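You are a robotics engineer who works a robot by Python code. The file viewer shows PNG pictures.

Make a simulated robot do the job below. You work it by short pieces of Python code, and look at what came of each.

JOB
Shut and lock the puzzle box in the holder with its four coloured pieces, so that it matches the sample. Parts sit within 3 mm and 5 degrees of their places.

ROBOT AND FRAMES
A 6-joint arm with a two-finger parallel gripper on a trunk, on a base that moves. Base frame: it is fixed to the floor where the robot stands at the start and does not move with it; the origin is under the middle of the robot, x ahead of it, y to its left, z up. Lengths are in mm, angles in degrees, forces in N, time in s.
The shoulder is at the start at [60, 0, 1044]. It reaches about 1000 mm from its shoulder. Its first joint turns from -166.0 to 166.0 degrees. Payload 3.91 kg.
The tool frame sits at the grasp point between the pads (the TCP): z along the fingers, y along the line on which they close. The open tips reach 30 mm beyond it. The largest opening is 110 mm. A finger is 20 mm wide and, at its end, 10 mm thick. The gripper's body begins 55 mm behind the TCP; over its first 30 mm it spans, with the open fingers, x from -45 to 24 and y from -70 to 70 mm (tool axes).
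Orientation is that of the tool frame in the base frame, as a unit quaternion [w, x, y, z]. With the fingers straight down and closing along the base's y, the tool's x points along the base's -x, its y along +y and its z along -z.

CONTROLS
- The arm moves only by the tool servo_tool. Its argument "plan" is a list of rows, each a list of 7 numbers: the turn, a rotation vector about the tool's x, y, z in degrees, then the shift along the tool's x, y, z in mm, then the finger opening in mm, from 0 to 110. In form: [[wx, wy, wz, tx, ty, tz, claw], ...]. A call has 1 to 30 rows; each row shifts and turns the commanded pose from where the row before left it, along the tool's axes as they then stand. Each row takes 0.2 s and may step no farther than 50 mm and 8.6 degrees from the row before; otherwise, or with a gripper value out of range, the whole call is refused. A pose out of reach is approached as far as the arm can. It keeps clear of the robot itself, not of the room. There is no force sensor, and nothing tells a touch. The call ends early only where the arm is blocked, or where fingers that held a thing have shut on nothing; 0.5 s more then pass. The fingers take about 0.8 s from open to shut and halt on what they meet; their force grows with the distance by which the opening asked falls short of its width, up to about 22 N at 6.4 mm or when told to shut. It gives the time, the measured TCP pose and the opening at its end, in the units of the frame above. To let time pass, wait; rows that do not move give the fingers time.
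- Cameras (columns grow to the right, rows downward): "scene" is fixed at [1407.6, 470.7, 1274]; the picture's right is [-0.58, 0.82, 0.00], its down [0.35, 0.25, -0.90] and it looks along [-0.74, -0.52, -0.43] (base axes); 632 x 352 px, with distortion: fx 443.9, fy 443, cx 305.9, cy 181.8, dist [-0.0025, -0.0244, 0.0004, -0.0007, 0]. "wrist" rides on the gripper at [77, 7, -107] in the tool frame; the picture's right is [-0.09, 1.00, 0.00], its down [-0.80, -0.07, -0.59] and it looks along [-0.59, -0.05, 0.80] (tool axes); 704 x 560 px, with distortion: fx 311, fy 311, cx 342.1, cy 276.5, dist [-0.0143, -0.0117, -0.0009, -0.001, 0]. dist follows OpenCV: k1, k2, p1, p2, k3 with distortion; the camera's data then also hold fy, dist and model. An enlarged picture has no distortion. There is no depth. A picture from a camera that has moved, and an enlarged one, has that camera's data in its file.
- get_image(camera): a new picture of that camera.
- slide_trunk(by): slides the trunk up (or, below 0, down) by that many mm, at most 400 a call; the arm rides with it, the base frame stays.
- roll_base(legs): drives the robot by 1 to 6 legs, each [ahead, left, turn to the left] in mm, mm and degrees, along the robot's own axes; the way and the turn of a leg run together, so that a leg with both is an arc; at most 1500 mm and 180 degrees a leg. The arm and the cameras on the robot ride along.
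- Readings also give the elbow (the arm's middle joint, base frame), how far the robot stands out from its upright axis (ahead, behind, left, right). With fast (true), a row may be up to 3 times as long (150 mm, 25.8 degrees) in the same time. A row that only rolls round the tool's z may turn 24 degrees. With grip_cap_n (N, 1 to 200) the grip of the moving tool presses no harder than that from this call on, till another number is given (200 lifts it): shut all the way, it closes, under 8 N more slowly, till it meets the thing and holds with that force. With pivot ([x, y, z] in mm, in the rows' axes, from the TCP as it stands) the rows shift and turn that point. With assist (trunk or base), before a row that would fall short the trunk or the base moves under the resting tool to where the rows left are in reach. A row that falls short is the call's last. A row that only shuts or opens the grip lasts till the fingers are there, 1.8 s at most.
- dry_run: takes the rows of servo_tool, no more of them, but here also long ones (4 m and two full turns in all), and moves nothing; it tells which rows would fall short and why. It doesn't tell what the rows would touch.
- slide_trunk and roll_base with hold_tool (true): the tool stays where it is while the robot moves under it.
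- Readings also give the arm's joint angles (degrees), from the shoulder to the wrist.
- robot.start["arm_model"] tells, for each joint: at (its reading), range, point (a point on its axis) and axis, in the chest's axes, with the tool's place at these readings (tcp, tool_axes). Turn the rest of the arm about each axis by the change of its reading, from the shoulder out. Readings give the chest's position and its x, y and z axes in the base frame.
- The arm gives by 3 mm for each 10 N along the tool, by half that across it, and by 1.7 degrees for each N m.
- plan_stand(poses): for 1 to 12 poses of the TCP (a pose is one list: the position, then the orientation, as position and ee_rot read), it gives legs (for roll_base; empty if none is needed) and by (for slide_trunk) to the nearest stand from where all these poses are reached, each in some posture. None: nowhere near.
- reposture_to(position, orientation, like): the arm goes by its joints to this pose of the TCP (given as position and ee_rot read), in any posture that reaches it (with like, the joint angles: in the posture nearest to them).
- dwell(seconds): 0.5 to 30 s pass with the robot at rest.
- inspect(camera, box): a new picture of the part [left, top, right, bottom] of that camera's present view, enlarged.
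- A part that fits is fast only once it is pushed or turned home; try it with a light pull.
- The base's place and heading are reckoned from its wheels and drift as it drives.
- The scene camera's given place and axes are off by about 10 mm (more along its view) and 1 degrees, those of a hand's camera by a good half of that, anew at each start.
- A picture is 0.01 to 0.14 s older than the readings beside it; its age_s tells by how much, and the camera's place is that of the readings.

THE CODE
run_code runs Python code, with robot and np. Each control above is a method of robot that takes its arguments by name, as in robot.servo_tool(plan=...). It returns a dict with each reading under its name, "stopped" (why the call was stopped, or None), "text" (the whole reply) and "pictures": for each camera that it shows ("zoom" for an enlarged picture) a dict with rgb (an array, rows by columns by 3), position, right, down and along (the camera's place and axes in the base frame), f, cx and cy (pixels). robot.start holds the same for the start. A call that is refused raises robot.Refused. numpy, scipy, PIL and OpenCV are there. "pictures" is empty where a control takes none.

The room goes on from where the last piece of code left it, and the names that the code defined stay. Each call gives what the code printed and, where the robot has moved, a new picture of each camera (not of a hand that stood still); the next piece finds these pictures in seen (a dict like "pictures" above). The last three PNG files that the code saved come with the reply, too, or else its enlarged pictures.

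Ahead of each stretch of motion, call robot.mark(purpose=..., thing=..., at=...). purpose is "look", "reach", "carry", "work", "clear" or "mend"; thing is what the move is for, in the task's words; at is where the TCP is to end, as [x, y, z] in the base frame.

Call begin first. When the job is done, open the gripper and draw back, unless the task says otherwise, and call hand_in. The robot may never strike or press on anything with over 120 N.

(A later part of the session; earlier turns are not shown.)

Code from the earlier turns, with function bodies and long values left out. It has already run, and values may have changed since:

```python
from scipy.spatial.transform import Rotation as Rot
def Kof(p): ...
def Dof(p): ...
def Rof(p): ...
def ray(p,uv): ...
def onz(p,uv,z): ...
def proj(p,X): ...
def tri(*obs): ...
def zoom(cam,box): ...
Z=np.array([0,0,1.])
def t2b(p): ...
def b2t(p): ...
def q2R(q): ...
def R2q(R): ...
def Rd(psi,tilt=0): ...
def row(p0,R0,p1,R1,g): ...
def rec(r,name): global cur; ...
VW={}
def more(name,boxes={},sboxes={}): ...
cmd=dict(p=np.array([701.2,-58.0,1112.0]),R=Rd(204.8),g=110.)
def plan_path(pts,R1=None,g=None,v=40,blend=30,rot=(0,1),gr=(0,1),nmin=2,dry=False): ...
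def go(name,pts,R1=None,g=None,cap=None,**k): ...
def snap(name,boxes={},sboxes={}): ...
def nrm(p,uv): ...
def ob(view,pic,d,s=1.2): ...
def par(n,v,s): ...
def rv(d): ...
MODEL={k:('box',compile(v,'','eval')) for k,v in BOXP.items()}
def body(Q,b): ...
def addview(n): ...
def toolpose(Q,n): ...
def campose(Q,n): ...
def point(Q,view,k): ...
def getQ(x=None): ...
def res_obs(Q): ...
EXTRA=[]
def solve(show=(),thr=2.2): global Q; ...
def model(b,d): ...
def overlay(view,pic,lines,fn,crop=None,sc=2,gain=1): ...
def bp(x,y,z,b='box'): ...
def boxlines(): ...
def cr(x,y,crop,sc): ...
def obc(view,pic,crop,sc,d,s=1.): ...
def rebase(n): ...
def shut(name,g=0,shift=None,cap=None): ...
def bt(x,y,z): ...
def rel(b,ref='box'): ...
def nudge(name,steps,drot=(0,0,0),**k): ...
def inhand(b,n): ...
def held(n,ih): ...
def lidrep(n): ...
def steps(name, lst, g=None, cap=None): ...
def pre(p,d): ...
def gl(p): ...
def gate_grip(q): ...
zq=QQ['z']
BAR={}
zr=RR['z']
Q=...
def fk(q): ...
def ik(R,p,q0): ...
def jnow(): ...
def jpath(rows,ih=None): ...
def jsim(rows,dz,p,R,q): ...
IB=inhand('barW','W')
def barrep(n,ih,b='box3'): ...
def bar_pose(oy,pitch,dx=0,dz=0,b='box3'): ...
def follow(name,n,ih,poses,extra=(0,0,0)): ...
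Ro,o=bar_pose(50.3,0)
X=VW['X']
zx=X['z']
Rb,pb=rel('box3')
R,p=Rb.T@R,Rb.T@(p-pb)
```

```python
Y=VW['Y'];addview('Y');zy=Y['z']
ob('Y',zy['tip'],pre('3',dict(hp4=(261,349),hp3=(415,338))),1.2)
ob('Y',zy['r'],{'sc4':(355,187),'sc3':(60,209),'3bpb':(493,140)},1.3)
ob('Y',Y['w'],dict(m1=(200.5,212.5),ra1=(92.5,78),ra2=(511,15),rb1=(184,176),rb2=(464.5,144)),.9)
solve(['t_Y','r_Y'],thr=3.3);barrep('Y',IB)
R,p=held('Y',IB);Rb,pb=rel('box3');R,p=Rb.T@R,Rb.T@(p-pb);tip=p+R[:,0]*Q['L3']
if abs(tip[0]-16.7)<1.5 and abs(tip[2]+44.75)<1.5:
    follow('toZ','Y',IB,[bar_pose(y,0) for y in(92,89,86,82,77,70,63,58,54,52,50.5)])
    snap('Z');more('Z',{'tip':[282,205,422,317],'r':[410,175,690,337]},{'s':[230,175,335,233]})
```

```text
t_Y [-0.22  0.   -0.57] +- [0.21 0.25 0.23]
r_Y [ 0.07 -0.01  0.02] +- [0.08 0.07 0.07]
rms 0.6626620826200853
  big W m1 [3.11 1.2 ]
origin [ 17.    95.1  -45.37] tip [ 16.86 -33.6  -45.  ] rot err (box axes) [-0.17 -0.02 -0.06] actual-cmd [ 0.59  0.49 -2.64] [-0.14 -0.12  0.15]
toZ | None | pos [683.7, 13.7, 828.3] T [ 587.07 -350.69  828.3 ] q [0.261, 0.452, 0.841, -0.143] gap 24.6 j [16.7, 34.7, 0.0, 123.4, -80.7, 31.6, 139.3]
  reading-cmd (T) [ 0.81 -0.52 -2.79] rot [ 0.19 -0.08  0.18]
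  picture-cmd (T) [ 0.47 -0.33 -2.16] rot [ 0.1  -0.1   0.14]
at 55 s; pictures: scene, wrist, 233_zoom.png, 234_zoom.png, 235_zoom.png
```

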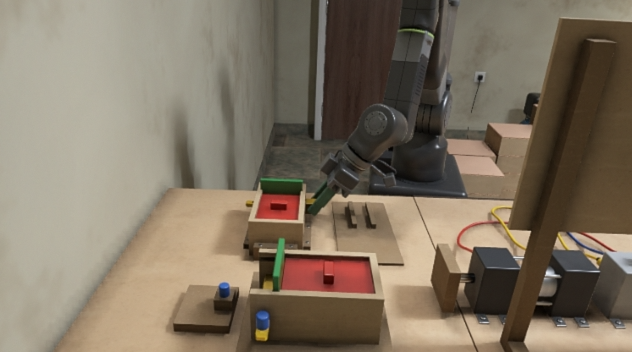

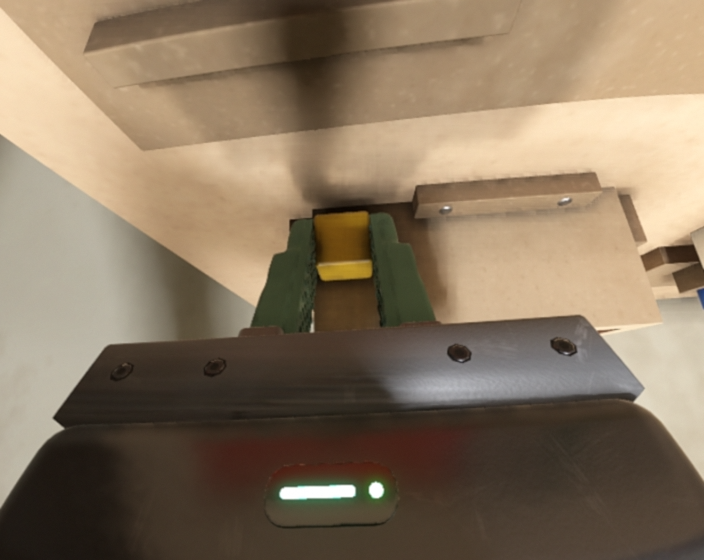

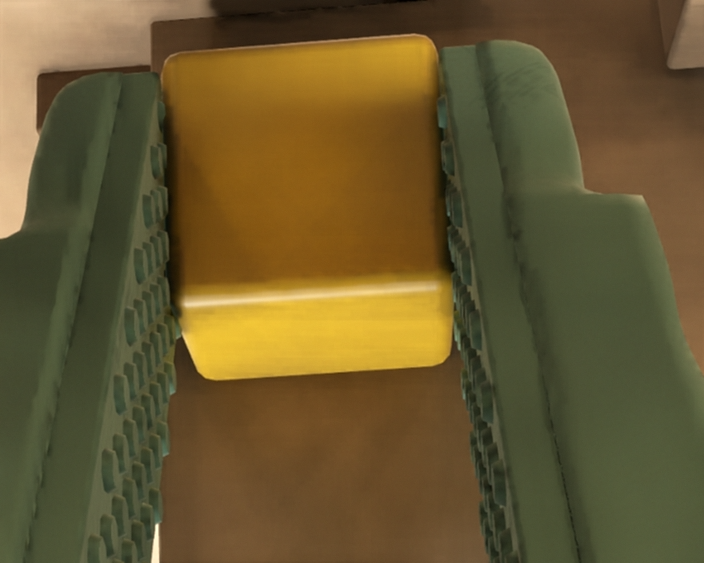

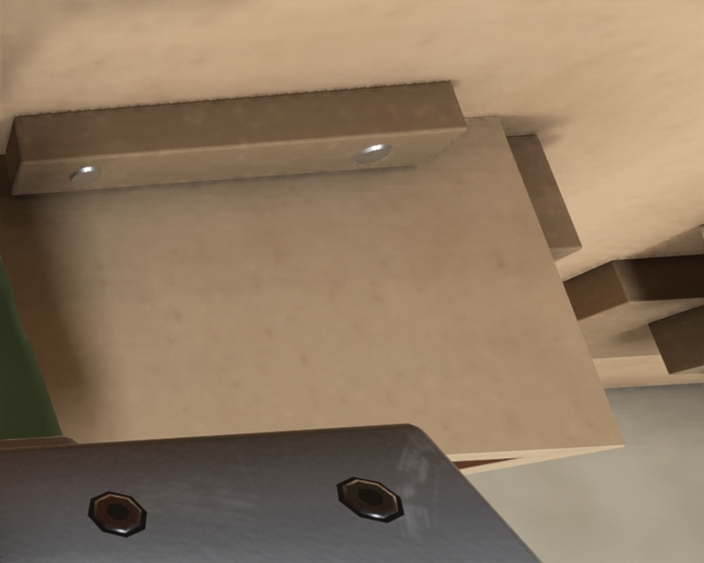

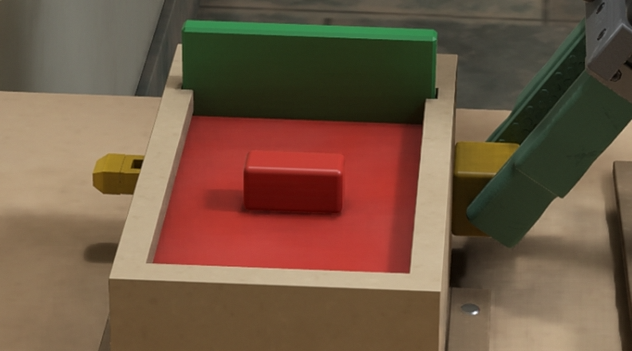

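```python
ZZ=VW['Z'];addview('Z');zz=ZZ['z'];VV=VW['V'];addview('V');zv=VV['z']
def newbox(i,init):
    par('box%s'%i,init,[5,5,50,3]);EXTRA.append(lambda q:np.array([(q['box%s'%i][2]-q['box'][2])/.1]))
    for k,(b,c) in list(MODEL.items()):
        if b=='box': MODEL['%s'%i+k]=('box%s'%i,c)
model('box',{'bpb':'L,W,-H','fmb':'0,-W,-H','bmb':'L,-W,-H'})
newbox(4,Q['box3'])
ob('Z',zz['tip'],{'4fpb':(151,22)},1.3);ob('Z',zz['r'],{'sc3':(85,175),'sc4':(373,155),'4bpb':(498,117),'4bpo':(624,445)},1.3)
ob('Z',ZZ['w'],dict(m1=(141,151),rb1=(83.5,53),rb3=(114,88)),.9)
par('barZ',[587,-379,810.5,0,0,-89],50);model('barZ',pre('z_',BAR))
ob('S',zz['s'],pre('4',dict(bmo=(108,277),bmi=(147,262),bpi=(409,272),bpo=(440,290),fpo=(457,55))),1.3)
ob('S',zz['s'],pre('z_',dict(o1mt=(133,160),o1pt=(130,169),ept=(93,176),epb=(93,187),h1mt=(455,142),h1pt=(456,176),h1pb=(453,234))),2)
def bar_grip(q):
    R,p=toolpose(q,'Z');Rl,pl=body(q,'barZ');R2,p2=toolpose(q,'W');Rl2,pl2=body(q,'barW')
    return np.r_[(R.T@(pl-p)-R2.T@(pl2-p2))/.1,np.degrees(Rot.from_matrix(R.T@Rl@(R2.T@Rl2).T).as_rotvec())/.2]
EXTRA.append(bar_grip)
# sample
par('smp',[875,-440,860,91],50)
for k,(b,c) in list(MODEL.items()):
    if b=='box': MODEL['S'+k]=('smp',c)
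par('sy',50,5);par('spy',-61.5,5);par('spz',-22,5);par('sgz',23,5);par('slx',98.5,5)
model('smp',{'Sh0'+a+c:f'16.75+({sa}hw),sy+hl,-44.75+({sc}hz)' for a,sa in(('m','-'),('p','+')) for c,sc in(('t','+'),('b','-'))})
model('smp',{'Sh1'+a+c:f'16.75+({sa}hw),sy,-44.75+({sc}hz)' for a,sa in(('m','-'),('p','+')) for c,sc in(('t','+'),('b','-'))})
model('smp',{'Spin':'16.75,spy,spz','Sg1':'31.8,-gw+gc,sgz','Sg2':'31.8,gw-gc,sgz','Sl':'slx,0,-9+hh','Se':'16.75,sy-L3,-44.75'})
ob('S',zq['smp'],pre('S',dict(fpo=(148,54),fmo=(116,185),fmi=(119,171),bpo=(486,68),bmo=(512,202),bpi=(467,78),bmi=(485,186),bmb=(495,334),pin=(155,246),g1=(194,133),g2=(211,25),l=(349,110),e=(152,317))),1.3)
ob('V',zv['smp'],pre('S',dict(fpo=(160,371),fpi=(145,383),fpb=(106,98),fmi=(56,452),fmo=(48,462))),1.5)
ob('V',zv['smp'],pre('S',dict(h0mb=(170,98),h0pb=(281,91),h0pt=(305,184),h0mt=(191,192),h1mb=(134,152),h1mt=(154,239),h1pt=(258,233))),2)
ob('R',zr['smp'],pre('S',dict(fpb=(203,161),h0mb=(348,216),h0pb=(553,204),h0pt=(609,400),h0mt=(398,410),h1mb=(266,272),h1mt=(308,449))),3)
ob('V',zv['pin'],dict(st1=(575,103),st2=(114,502),bk1=(562,358),bk2=(540,461),bk3=(392,374)),1.3);ob('V',zv['pin'],dict(pintop=(480,507)),2.5)
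solve(['box4','barZ','t_Z','smp','sy','spy','spz','sgz','slx','P_pintop','P_bk1','P_bk2','P_bk3'],thr=3.3)
R,p=rel('barZ','box4');print('bar origin in box',p,'hole',p+R[:,0]*Q['xh'])
```

```text
P_bk1 [ 881.32 -473.39  815.98] +- [0.38 0.31 0.41]
P_bk2 [ 908.84 -472.8   816.02] +- [0.44 0.34 0.44]
P_bk3 [ 881.97 -501.    815.97] +- [0.44 0.32 0.44]
P_pintop [ 895.14 -486.77  833.6 ] +- [0.61 0.46 0.57]
t_Z [0.31 0.2  0.3 ] +- [0.21 0.25 0.23]
box4 [ 571.61 -430.31  855.37    1.16] +- [0.26 0.4  0.35 0.14]
barZ [ 587.83 -379.44  810.92    0.06    0.2   -88.86] +- [0.27 0.37 0.41 0.41 0.41 0.22]
smp [ 947.89 -430.04  904.83   90.97] +- [0.5  0.37 0.4  0.13]
sy [51.] +- [0.42]
spy [-60.59] +- [2.84]
spz [-22.28] +- [2.58]
sgz [22.88] +- [0.55]
slx [97.87] +- [0.61]
rms 0.6671023481073507
  big W m1 [3.04 1.56]
bar origin in box [ 17.24  50.52 -44.44] hole [ 17.21 -61.13 -44.77]
at 55 s; pictures: none, as the robot has not moved
```

```python
PIN=b2t(Q['P_pintop'])
def pin_grasp(tilt,top=PIN,yaw=1.2):
    R=Rd(302+yaw,-tilt);g=t2b([top[0],top[1]-3,top[2]-6]);return R,g-R[:,2]*23.5
for tilt in(0,8,12,15):
    R,p=pin_grasp(tilt)
    print(tilt,b2t(p),'low',b2t(p+R@[10,0,30]),'front',b2t(p+R@[-10,0,30]),'body',b2t(p+R@[-45,0,-55]))
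    for dz in(0,45): print('   ',ik(R,p+[0,0,dz],[25,65,35,0,80,-120]))
    print('    place',ik(R,p+bp(17,-61.3,-22,'box4')-t2b(PIN),[35,45,85,0,50,-130]))
```

```text
0 [ 895.14 -489.77  851.1 ] low [ 895.35 -499.77  821.1 ] front [ 894.93 -479.78  821.1 ] body [ 894.2  -444.78  906.1 ]
    (array([  20.98,   70.7 ,   23.91,    0.04,   85.39, -119.36]), np.float64(2.64944540423984e-11))
    (array([  20.98,   68.99,   20.25,    0.04,   90.75, -119.36]), np.float64(1.2272831036570315e-09))
    place (array([  37.89,   41.75,   82.49,    0.04,   55.78, -136.3 ]), np.float64(2.630210915132112e-13))
8 [ 895.21 -493.04  850.87] low [ 895.33 -498.77  819.77] front [ 894.92 -478.97  822.55] body [ 894.44 -456.15  911.6 ]
    (array([  23.1 ,   74.8 ,   14.39,    6.88,   94.97, -121.13]), np.float64(2.4799356150220745e-13))
    (array([  23.1 ,   73.59,    9.81,    6.98,  100.72, -120.43]), np.float64(1.448505102501173e-12))
    place (array([  40.25,   44.43,   76.6 ,    5.86,   65.12, -141.38]), np.float64(5.893844269754166e-11))
12 [ 895.25 -494.66  850.58] low [ 895.32 -498.2   819.16] front [ 894.91 -478.64  823.32] body [ 894.56 -462.09  913.74]
    (array([  24.14,   77.41,    8.7 ,   10.3 ,  100.25, -121.24]), np.float64(2.2241250811893076e-12))
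    (array([  24.14,   76.65,    3.18,   10.57,  106.42, -120.08]), np.float64(1.5575321748954401e-10))
    place (array([  41.35,   45.94,   73.71,    8.27,   69.76, -143.24]), np.float64(6.102732896507904e-10))
15 [ 895.27 -495.86  850.3 ] low [ 895.31 -497.75  818.73] front [ 894.91 -478.44  823.91] body [ 894.66 -466.63  915.07]
    (array([  24.9 ,   79.76,    3.67,   12.96,  104.58, -120.89]), np.float64(5.971618660446668e-11))
    (array([  24.92,   79.67,   -3.29,   13.48,  111.44, -119.21]), np.float64(8.133073441020344e-13))
    place (array([  42.14,   47.15,   71.57,    9.93,   73.22, -144.39]), np.float64(2.689664948882253e-13))
at 55 s; pictures: none, as the robot has not moved
```

```python
def plan2(pts,Rfun,gfun,n,blend):
    P=[cmd['p']]+[t2b(p) for p in pts];D=[P[0]]
    for i in range(1,len(P)-1):
        a,b,c=P[i-1],P[i],P[i+1];la,lc=np.linalg.norm(a-b),np.linalg.norm(c-b);bl=blend[i-1]
        s=b+(a-b)/la*min(bl,la*.5);e=b+(c-b)/lc*min(bl,lc*.5)
        for t in np.linspace(0,1,20): D.append((1-t)**2*s+2*t*(1-t)*b+t*t*e)
    D.append(P[-1]);D=np.array(D);s=np.r_[0,np.cumsum(np.linalg.norm(np.diff(D,axis=0),axis=1)+1e-9)]
    w=np.minimum(1,np.minimum(np.arange(1,n+1),np.arange(n,0,-1))/2.);f=np.cumsum(w)/w.sum()
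    rows=[];p,R=cmd['p'],cmd['R']
    for t in f:
        q=np.array([np.interp(t*s[-1],s,D[:,k]) for k in range(3)]);Rq=Rfun(t);rows.append(row(p,R,q,Rq,float(gfun(t))));p,R=q,Rq
    return rows,p,R
RP,pp_=pin_grasp(5);gp=b2t(pp_);c=b2t(cmd['p'])
e0=np.degrees(Rot.from_matrix(cmd['R']@Rd(123.2,-35).T).as_rotvec());print(e0)
ramp=lambda t,a,b:float(np.clip((t-a)/(b-a),0,1))
Rfun=lambda t: rv(e0*(1-ramp(t,0,.3)))@Rd(123.2+180*ramp(t,.075,.94),-35+30*ramp(t,.03,.75))
rows,p1,R1=plan2([[c[0],c[1]+28,935],[740,-455,945],[gp[0]-8,gp[1],935],gp+[0,0,38]],Rfun,lambda t:42-6*ramp(t,.3,.6),27,[45,60,30])
a=np.array(rows);print(np.linalg.norm(a[:,:3],axis=1).max(),np.linalg.norm(a[:,3:6],axis=1).max())
jpath(rows);print(robot.dry_run(plan=rows)['text'])
```

```text
[-0.03  0.4   0.02]
8.162166442286749 18.486687517928928
[ 16.  33. 124. -78.  32. 137.] 0.0 [ 586. -348.  840.]
[ 14.  30. 123. -69.  33. 129.] 0.0 [ 586. -343.  858.]
[ 14.  26. 123. -63.  32. 119.] 0.0 [ 586. -338.  876.]
[ 14.  22. 123. -58.  29. 106.] 0.0 [ 586. -333.  894.]
[ 14.  19. 122. -49.  28.  89.] 0.0 [ 589. -331.  912.]
[ 15.  17. 118. -37.  28.  69.] 0.0 [ 597. -334.  927.]
[ 17.  17. 113. -25.  29.  49.] 0.0 [ 610. -343.  935.]
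[ 19.  19. 108. -15.  31.  29.] 0.0 [ 624. -355.  937.]
[ 21.  21. 103.  -5.  34.  12.] 0.0 [ 638. -367.  938.]
[23. 23. 98.  1. 38. -3.] 0.0 [ 652. -379.  939.]
[ 25.  26.  92.   6.  43. -15.] 0.0 [ 666. -391.  940.]
[ 26.  29.  87.   9.  48. -26.] 0.0 [ 680. -403.  941.]
[ 27.  32.  82.  10.  53. -35.] 0.0 [ 694. -415.  942.]
[ 28.  35.  76.  11.  58. -43.] 0.0 [ 709. -427.  943.]
[ 28.  38.  71.  11.  63. -51.] 0.0 [ 724. -438.  943.]
[ 28.  41.  66.  10.  67. -58.] 0.0 [ 740. -447.  943.]
[ 27.  44.  60.   9.  72. -65.] 0.0 [ 756. -455.  943.]
[ 27.  47.  55.   8.  76. -71.] 0.0 [ 773. -462.  942.]
[ 26.  50.  50.   7.  79. -78.] 0.0 [ 791. -468.  942.]
[ 25.  53.  44.   5.  82. -84.] 0.0 [ 809. -472.  940.]
[ 24.  56.  39.   5.  85. -92.] 0.0 [ 827. -477.  939.]
[ 24.  59.  33.   5.  89. -99.] 0.0 [ 845. -481.  938.]
[  23.   63.   26.    5.   93. -106.] 0.0 [ 863. -486.  937.]
[  23.   67.   18.    5.   97. -113.] 0.0 [ 880. -490.  931.]
[  22.   70.   14.    4.   98. -120.] 0.0 [ 890. -492.  916.]
[  22.   71.   15.    4.   97. -120.] 0.0 [ 894. -492.  898.]
[  22.   72.   15.    4.   96. -120.] 0.0 [ 895. -492.  889.]
every row is in reach
at 55 s; pictures: scene, wrist
```

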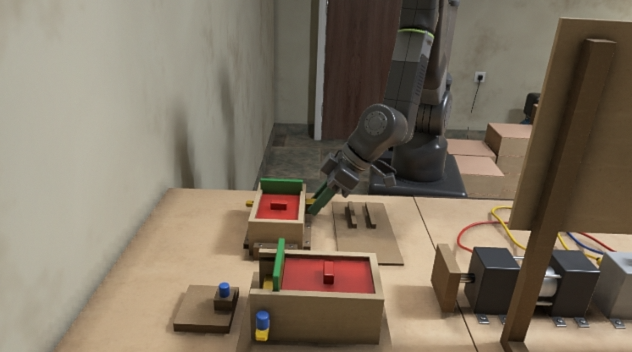

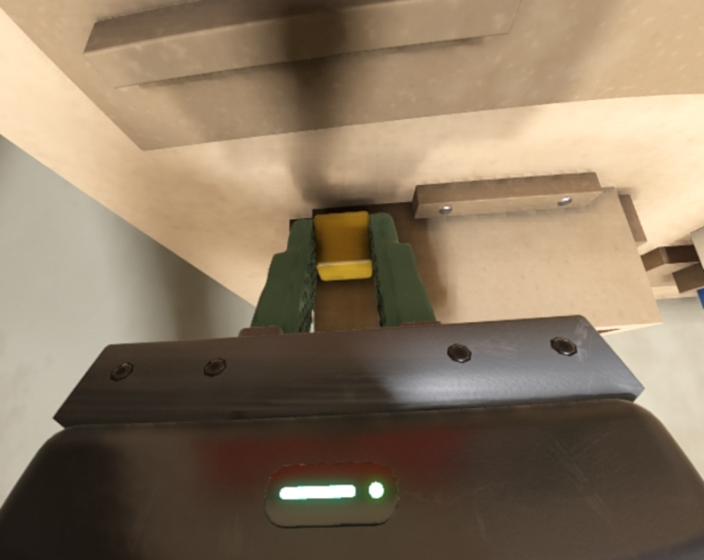

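```python
robot.mark(purpose='clear',thing='yellow bar',at=list(cmd['p']))
shut('release bar',42)
robot.mark(purpose='reach',thing='blue pin',at=list(pp_))
r=rec(robot.servo_tool(plan=rows),'to pin');cmd.update(p=p1,R=R1,g=36.)
print('  reading-cmd (T)',b2t(np.array(r['position'])-p1))
snap('a');more('a',{'pin':[250,110,440,262]},{'s':[160,215,310,340],'sbox':[230,175,335,233]})
```

```text
release bar | None | pos [685.6, 13.9, 828.5] T [ 588.79 -351.52  828.5 ] q [0.261, 0.452, 0.841, -0.143] gap 41.8 j [16.6, 34.6, 0.0, 123.2, -80.3, 31.7, 138.8]
to pin | None | pos [1020.2, 58.7, 885.4] T [ 896.28 -490.84  885.4 ] q [-0.02, 0.879, -0.475, -0.037] gap 35.7 j [22.0, 71.6, 0.0, 15.3, 4.2, 95.5, -120.1]
  reading-cmd (T) [ 1.1   0.98 -3.61]
  picture-cmd (T) [ 2.58  1.15 -2.85] rot [-0.1   0.02 -0.12]
at 62 s; pictures: scene, wrist, 242_zoom.png, 243_zoom.png, 244_zoom.png
```

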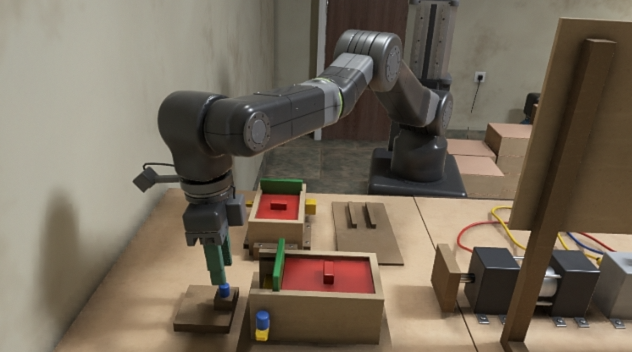

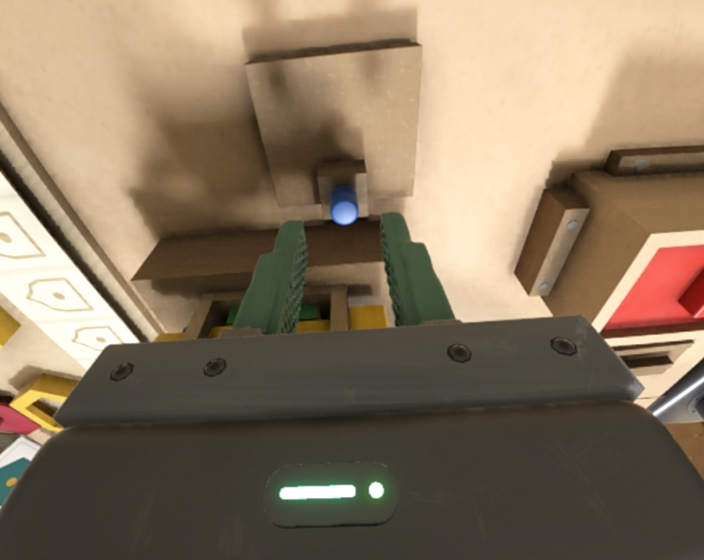

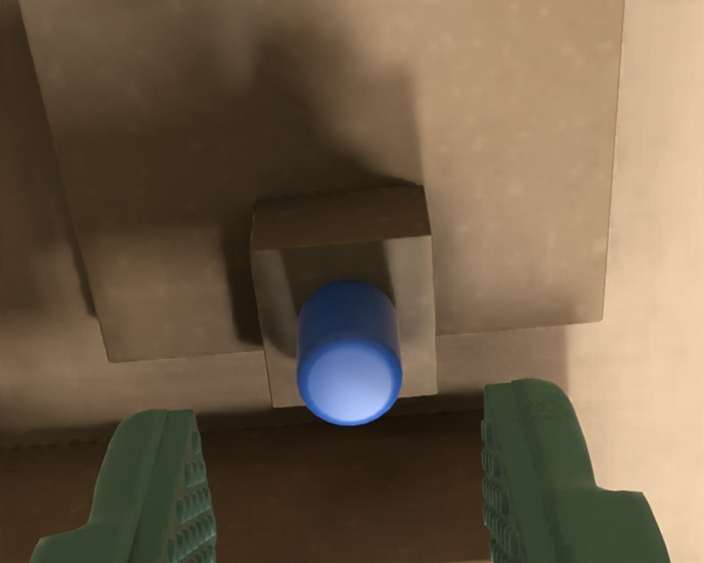

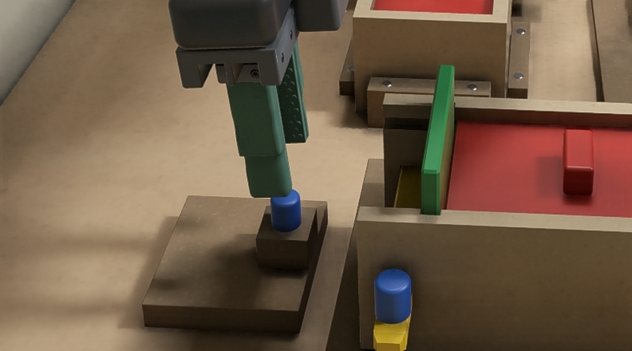

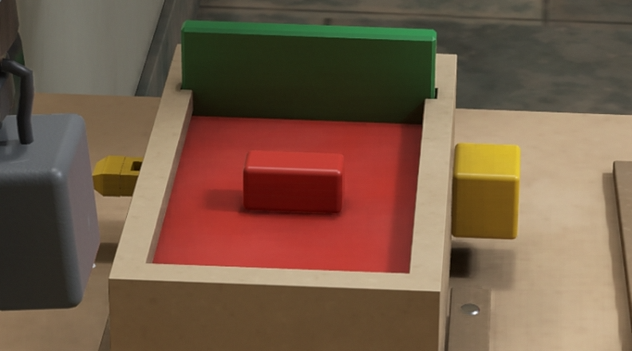

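```python
a_=VW['a'];addview('a');z_a=a_['z']
ob('a',z_a['pin'],dict(bk3=(432,235),bk1=(437,393),bk2=(273,407),st1=(602,321)),1.3);ob('a',z_a['pin'],dict(pintop=(350,383)),2)
ob('a',a_['w'],{'st2':(245,65),'4bmo':(651,234.5),'4bmi':(661,247)},.9)
solve(['t_a','r_a','P_pintop','he_t'],thr=3.3)
R,p=toolpose(Q,'a');off=b2t(p-cmd['p']);print('actual-cmd',off)
PIN=b2t(Q['P_pintop']);RP,pp_=pin_grasp(5,PIN);print(b2t(pp_))
go('down pin',[b2t(pp_)-off*[.7,.7,.85]],RP,g=30,v=12)
snap('b');more('b',{'pin':[280,175,410,279]},{'s':[185,245,275,320]})
```

```text
he_t [-2.14 -0.8   1.89] +- [0.19 0.13 0.36]
P_pintop [ 895.58 -486.83  833.38] +- [0.38 0.37 0.49]
t_a [-0.33  0.22  0.18] +- [0.35 0.3  0.34]
r_a [-0.   -0.    0.01] +- [0.09 0.09 0.08]
rms 0.6685880153926256
  big W m1 [3.04 1.57]
actual-cmd [ 1.51  1.29 -3.05]
[ 895.62 -491.88  850.79]
down pin | None | pos [1021.5, 57.3, 850.3] T [ 896.65 -492.72  850.3 ] q [-0.02, 0.879, -0.475, -0.04] gap 30.0 j [22.2, 73.2, 0.0, 17.6, 4.3, 91.8, -120.6]
  rows 4 reading-cmd (T) [ 2.08  0.06 -3.09] rot [0.12 0.17 0.03]
  picture-cmd (T) [ 2.23 -0.46 -1.76] rot [ 0.09  0.23 -0.14]
at 63 s; pictures: scene, wrist, 249_zoom.png, 250_zoom.png
```

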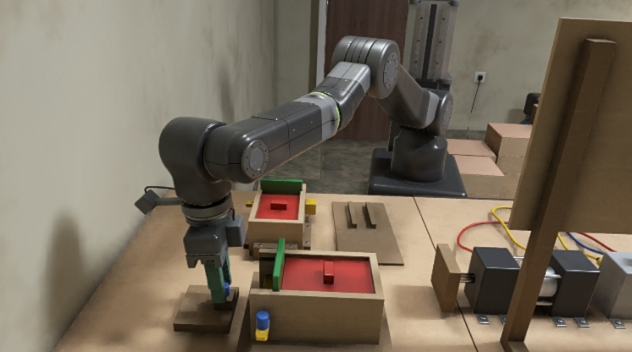

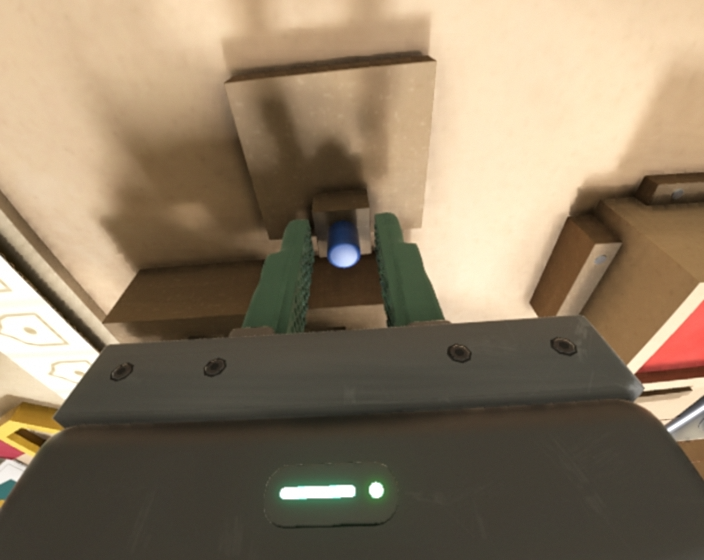

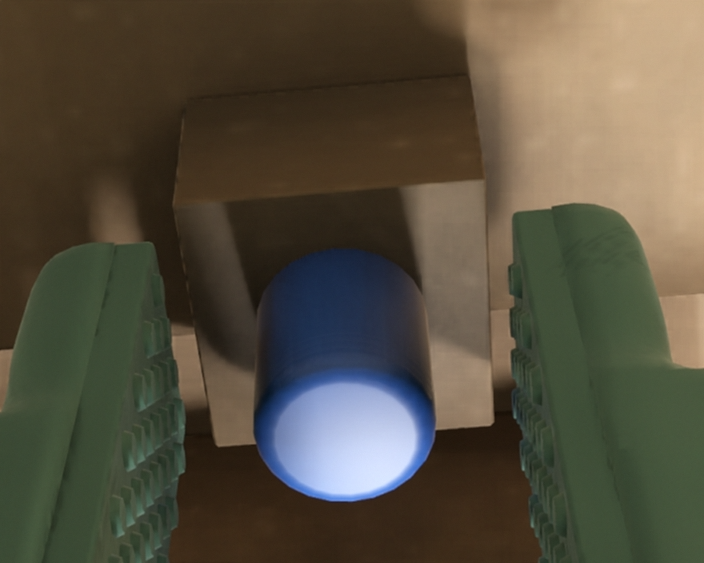

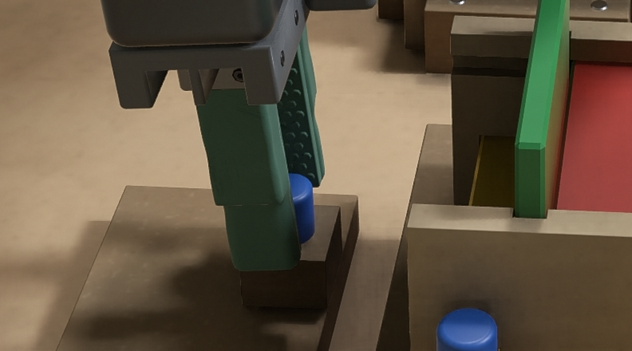

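```python
b_=VW['b'];addview('b');z_b=b_['z']
ob('b',z_b['pin'],dict(bk3=(484,178),bk1=(494,425),bk2=(216,447),pintop=(345,439)),1.5)
ob('b',b_['w'],{'st2':(225,83),'st1':(422,227)},.9)
solve(['t_b','P_pintop'],thr=3.3)
R,p=toolpose(Q,'b');ip=R.T@(Q['P_pintop']-p);print('pin top in tool',ip,'axis',R.T@Z)
shut('grip pin',0)
if 13<cur['finger_gap']<18:
    snap('c');more('c',{'pin':[280,175,410,279]})
    ip[1]=0;c=b2t(cmd['p'])
    tgt=b2t(bp(17.2,-62.3,-22.3+30,'box4')-RP@ip)+[-.7,0,2];print(tgt)
    robot.mark(purpose='carry',thing='blue pin',at=list(t2b(tgt-[0,0,30])))
    go('carry pin',[c+[0,0,52],[c[0]-90,-520,c[2]+52],[tgt[0]+25,-518,c[2]+50],tgt],RP,v=26,blend=[22,40,25])
    snap('d');more('d',{'pin':[280,160,410,290],'w':[170,130,430,338]},{'s':[215,165,305,220]})
```

```text
P_pintop [ 895.94 -486.73  833.38] +- [0.29 0.32 0.45]
t_b [-0.71  0.07 -0.26] +- [0.31 0.29 0.35]
rms 0.669047675001955
  big W m1 [3.04 1.57]
pin top in tool [-4.61 -0.11 17.8 ] axis [-0.09  0.   -1.  ]
grip pin | None | pos [1022.0, 57.3, 850.7] T [ 897.07 -492.98  850.7 ] q [-0.019, 0.879, -0.474, -0.042] gap 14.2 j [22.2, 73.3, 0.0, 17.2, 4.3, 92.2, -120.6]
  picture-cmd (T) [ 2.6  -0.33 -1.77] rot [0.21 0.21 0.  ]
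[ 589.61 -498.56  882.28]
carry pin | None | pos [765.5, -109.8, 879.9] T [ 591.   -498.77  879.9 ] q [-0.02, 0.879, -0.474, -0.041] gap 14.2 j [39.3, 40.9, 0.0, 77.2, 3.6, 65.8, -139.3]
  rows 16 reading-cmd (T) [ 1.38 -0.21 -2.38] rot [0.22 0.22 0.14]
  picture-cmd (T) [-0.78  1.03 -2.5 ] rot [ 0.26  0.26 -0.06]
at 68 s; pictures: scene, wrist, 258_zoom.png, 259_zoom.png, 260_zoom.png
```

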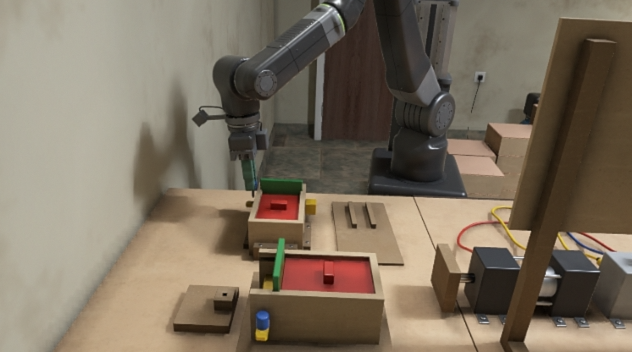

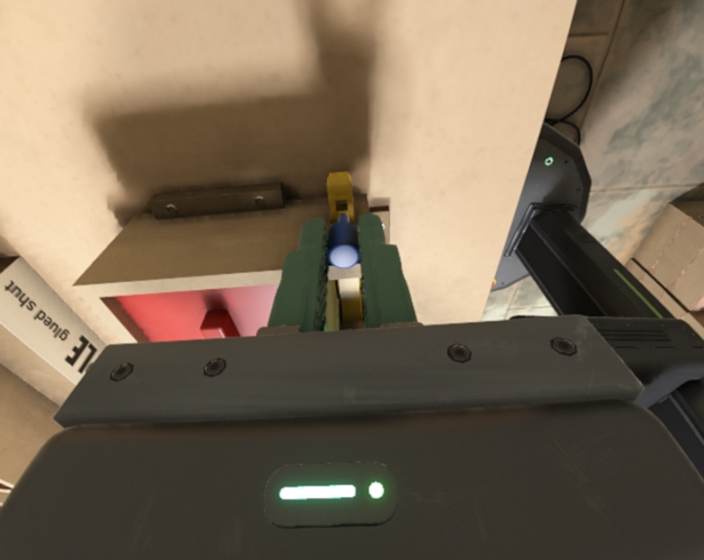

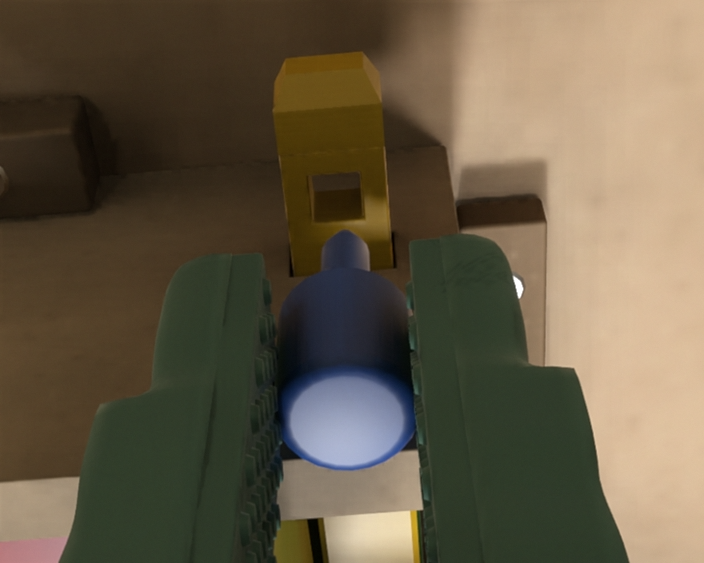

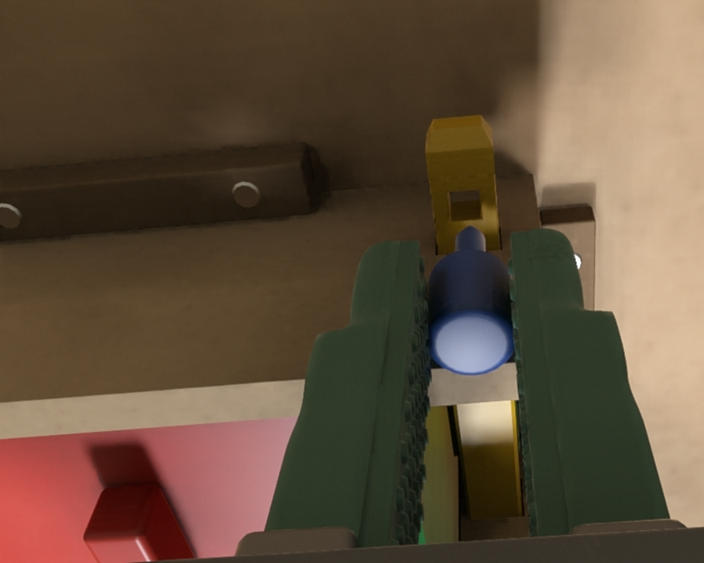

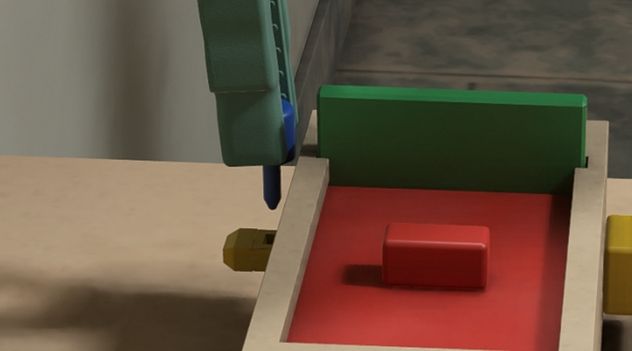

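```python
d_=VW['d'];addview('d');z_d=d_['z']
par('bard',Q['barZ'],[2,2,1,1,2,1]);model('bard',pre('d_',BAR))
for k in('ptip','ptop'): par('P_'+k,t2b([590,-492,840]),1000)
model('box4',{'4ko4':'k1,-W,kz2','4ko3':'k2,-W,kz2'})
ob('d',z_d['pin'],dict(ptip=(345,236),ptop=(347,421),**{'4fmb':(444,146),'4ko4':(397,268),'4ko3':(290,277)},**pre('d_',dict(o1pt=(308,175),o1mt=(361,172),o0mt=(365,218),o0pt=(311,222),t2pt=(278,155),t2mt=(386,147)))),1.3)
ob('d',d_['w'],{'4bmo':(74,285.5),'4bmi':(100,297)},.9)
ob('S',z_d['s'],dict(ptip=(273,209),**pre('d_',dict(o1mt=(267,235),o1pt=(264,245),ept=(222,252),epb=(222,263)))),1.5)
solve(['t_d','r_d','bard','box4','P_ptip','P_ptop'],thr=3.3)
Rb,pb=body(Q,'box4');hole=bp(Q['xh'],0,Q['th'],'bard')
print('hole',Rb.T@(hole-pb),'tip',Rb.T@(Q['P_ptip']-pb))
R,p=toolpose(Q,'d');top=p+R@ip;print('top by grip',Rb.T@(top-pb),'actual-cmd',Rb.T@(p-cmd['p']))
Rc,pc=campose(Q,'d');n=nrm(z_d['pin'],(347,421));dd=Rc@[n[0],n[1],1];print('top by ray',Rb.T@(pc+dd*(top[2]-pc[2])/dd[2]-pb))
overlay('S',z_d['s'],[[hole],[top],['ptip']],'o1.png',crop=(200,80,340,290),sc=4,gain=1.6)
overlay('d',z_d['pin'],[[hole],[top],['ptip']],'o2.png',crop=(240,120,460,480),sc=3,gain=1.6)
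```

```text
box4 [ 571.85 -430.79  855.2     1.33] +- [0.22 0.27 0.33 0.1 ]
t_d [-0.48 -0.08  0.45] +- [0.31 0.31 0.34]
r_d [ 0.02  0.02 -0.02] +- [0.09 0.09 0.09]
bard [ 588.38 -379.62  810.57   -0.04    0.73  -89.21] +- [1.07 0.34 0.92 0.81 0.91 0.52]
P_ptip [ 588.9  -492.09  825.6 ] +- [0.34 0.34 0.59]
P_ptop [ 589.78 -480.36  849.22] +- [306.91 540.52 783.37]
rms 0.6655941505843961
  big W m1 [3.04 1.6 ]
hole [ 16.69 -61.03 -40.95] tip [ 15.63 -61.67 -29.6 ]
top by grip [ 15.95 -61.6    7.79] actual-cmd [-0.17  0.33 -1.99]
top by ray [ 16.06 -60.86   7.79]
at 68 s; pictures: o1.png, o2.png
```

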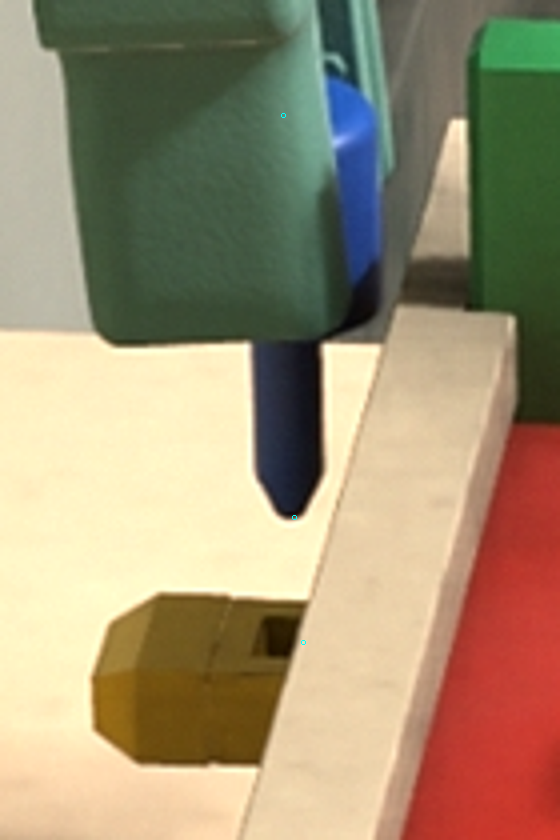

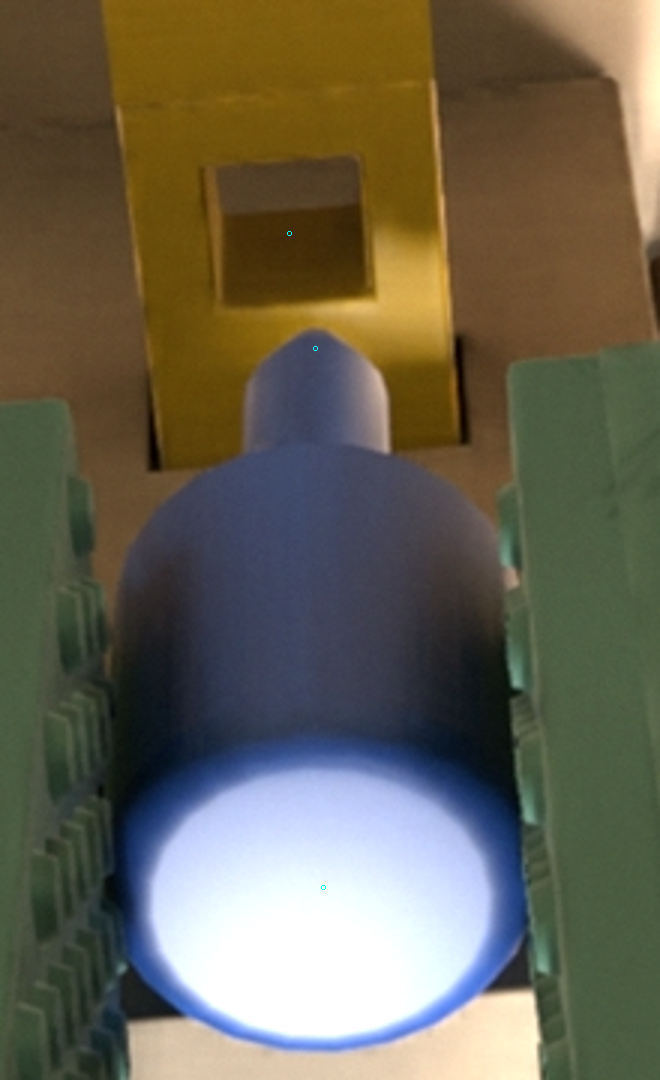

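```python
robot.mark(purpose='work',thing='blue pin',at=list(p+Rb@[1,.5,-31.2]))
steps('pin in',[[.6,.3,-3],[1,.5,-7],[1,.5,-11],[1,.5,-14],[1,.5,-17]])
snap('e');more('e',{'pin':[280,175,410,279]},{'s':[215,165,305,220]})
```

```text
pin in | None | pos [765.9, -109.1, 863.5] T [ 591.71 -498.39  863.5 ] q [-0.019, 0.879, -0.474, -0.042] gap 14.2 j [39.0, 42.3, 0.0, 77.9, 3.7, 63.8, -139.2]
  reading-cmd (T) [ 1.1  -0.35 -1.78] rot [0.26 0.37 0.14]
  picture-cmd (T) [ 1.94  1.14 -1.5 ] rot [ 0.25  0.24 -0.04]
at 69 s; pictures: scene, wrist, 264_zoom.png, 265_zoom.png
```

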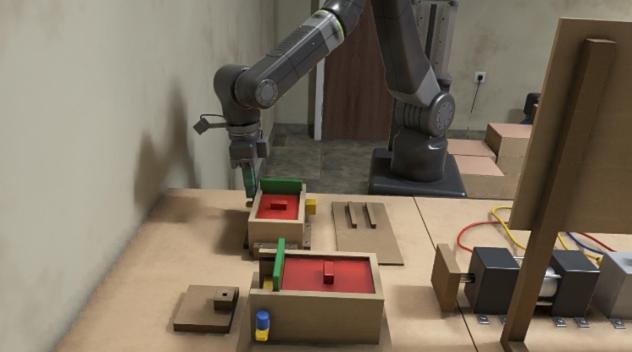

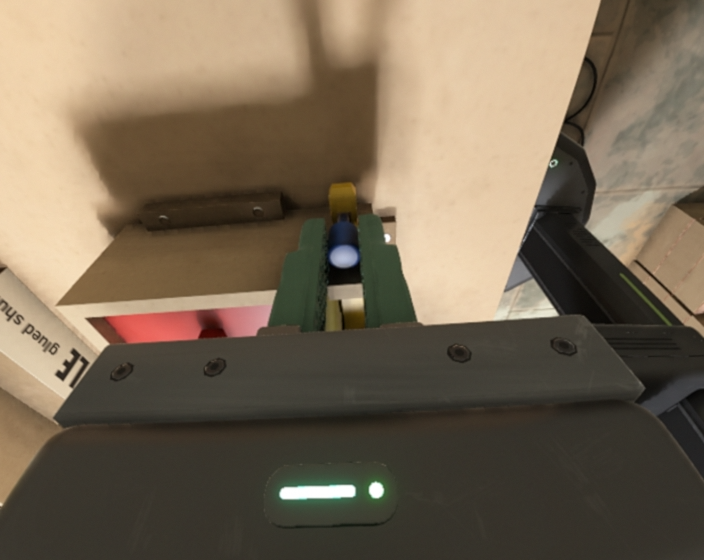

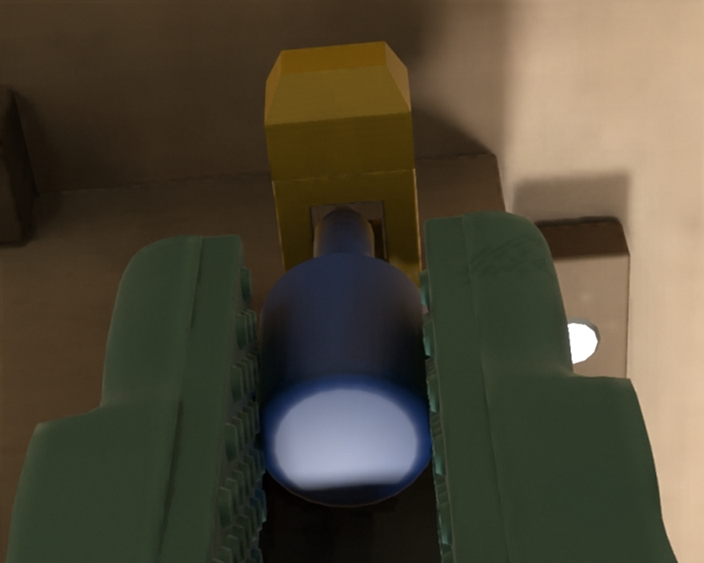

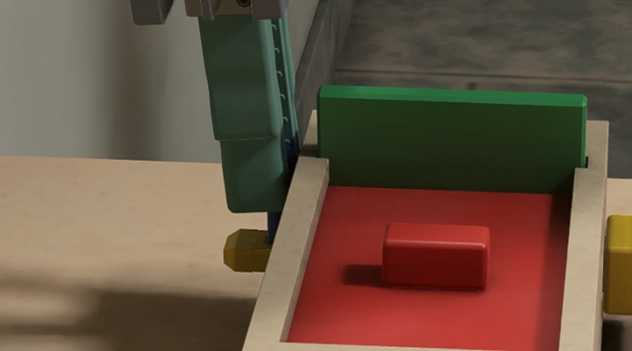

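```python
steps('pin home',[[-.2,0,-z] for z in(3,8,12,14.3,15.5)])
snap('f');more('f',{'pin':[280,185,410,289]},{'s':[215,165,305,220]})
```

```text
pin home | None | pos [764.6, -109.2, 849.1] T [ 590.55 -497.78  849.1 ] q [-0.019, 0.879, -0.474, -0.042] gap 14.2 j [39.1, 43.5, 0.0, 78.6, 3.7, 61.9, -139.3]
  reading-cmd (T) [ 0.15  0.26 -0.68] rot [0.26 0.37 0.14]
  picture-cmd (T) [ 1.36  1.66 -1.33] rot [ 0.17  0.27 -0.15]
at 70 s; pictures: scene, wrist, 269_zoom.png, 270_zoom.png
```

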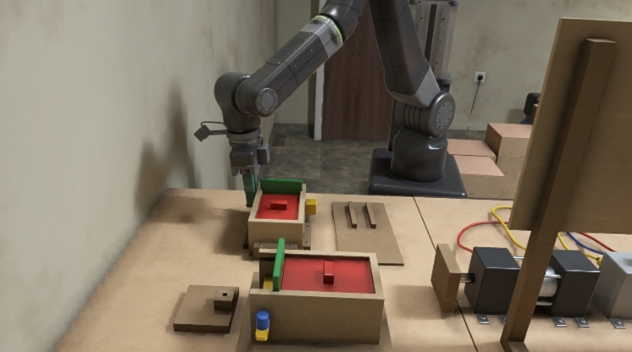

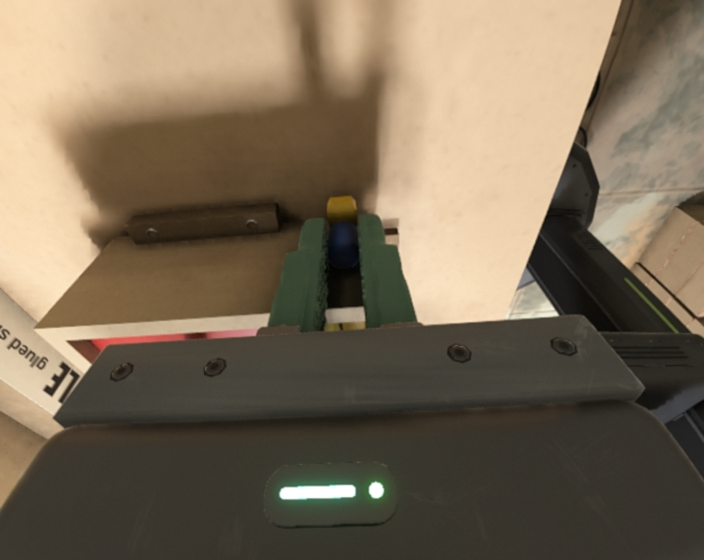

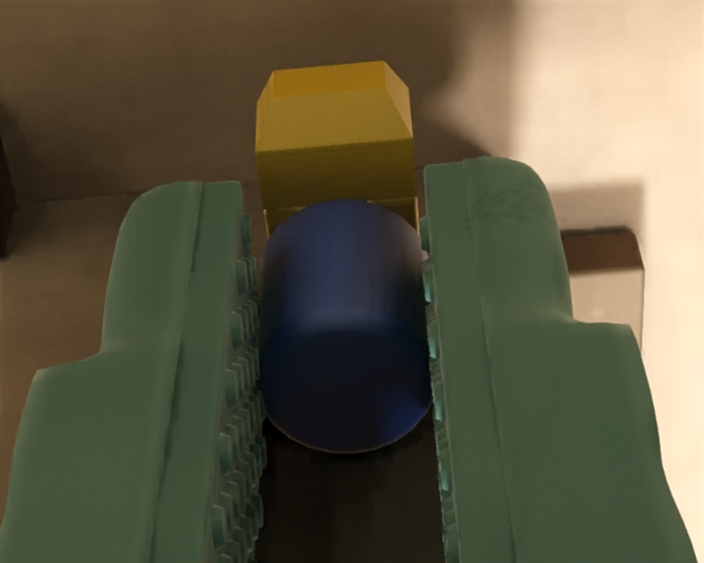

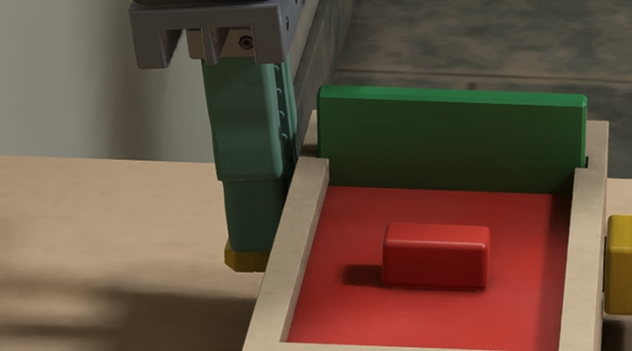

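```python
c=b2t(cmd['p']);end=[c[0],c[1]-12,990]
robot.mark(purpose='clear',thing='blue pin',at=list(t2b(end)))
shut('release pin',36)
go('back',[c+[0,-10,35],end],g=80,v=32,blend=15,gr=(.4,1))
snap('g');more('g',{'w':[120,115,420,320],'pin':[285,130,405,226]},{'s':[230,170,335,255]})
```

```text
release pin | None | pos [764.6, -108.1, 849.1] T [ 591.13 -496.85  849.1 ] q [-0.019, 0.879, -0.474, -0.042] gap 35.5 j [39.0, 43.6, 0.0, 78.5, 3.7, 62.0, -139.3]
back | None | pos [771.2, -119.1, 987.8] T [ 590.9  -509.68  987.8 ] q [-0.019, 0.879, -0.474, -0.042] gap 80.3 j [40.0, 35.2, 0.0, 67.5, 3.3, 81.4, -139.0]
  rows 7 reading-cmd (T) [ 0.5   0.36 -2.2 ] rot [0.26 0.37 0.14]
  picture-cmd (T) [ 0.74  0.35 -1.27] rot [ 0.29  0.26 -0.16]
at 73 s; pictures: scene, wrist, 276_zoom.png, 277_zoom.png, 278_zoom.png
```

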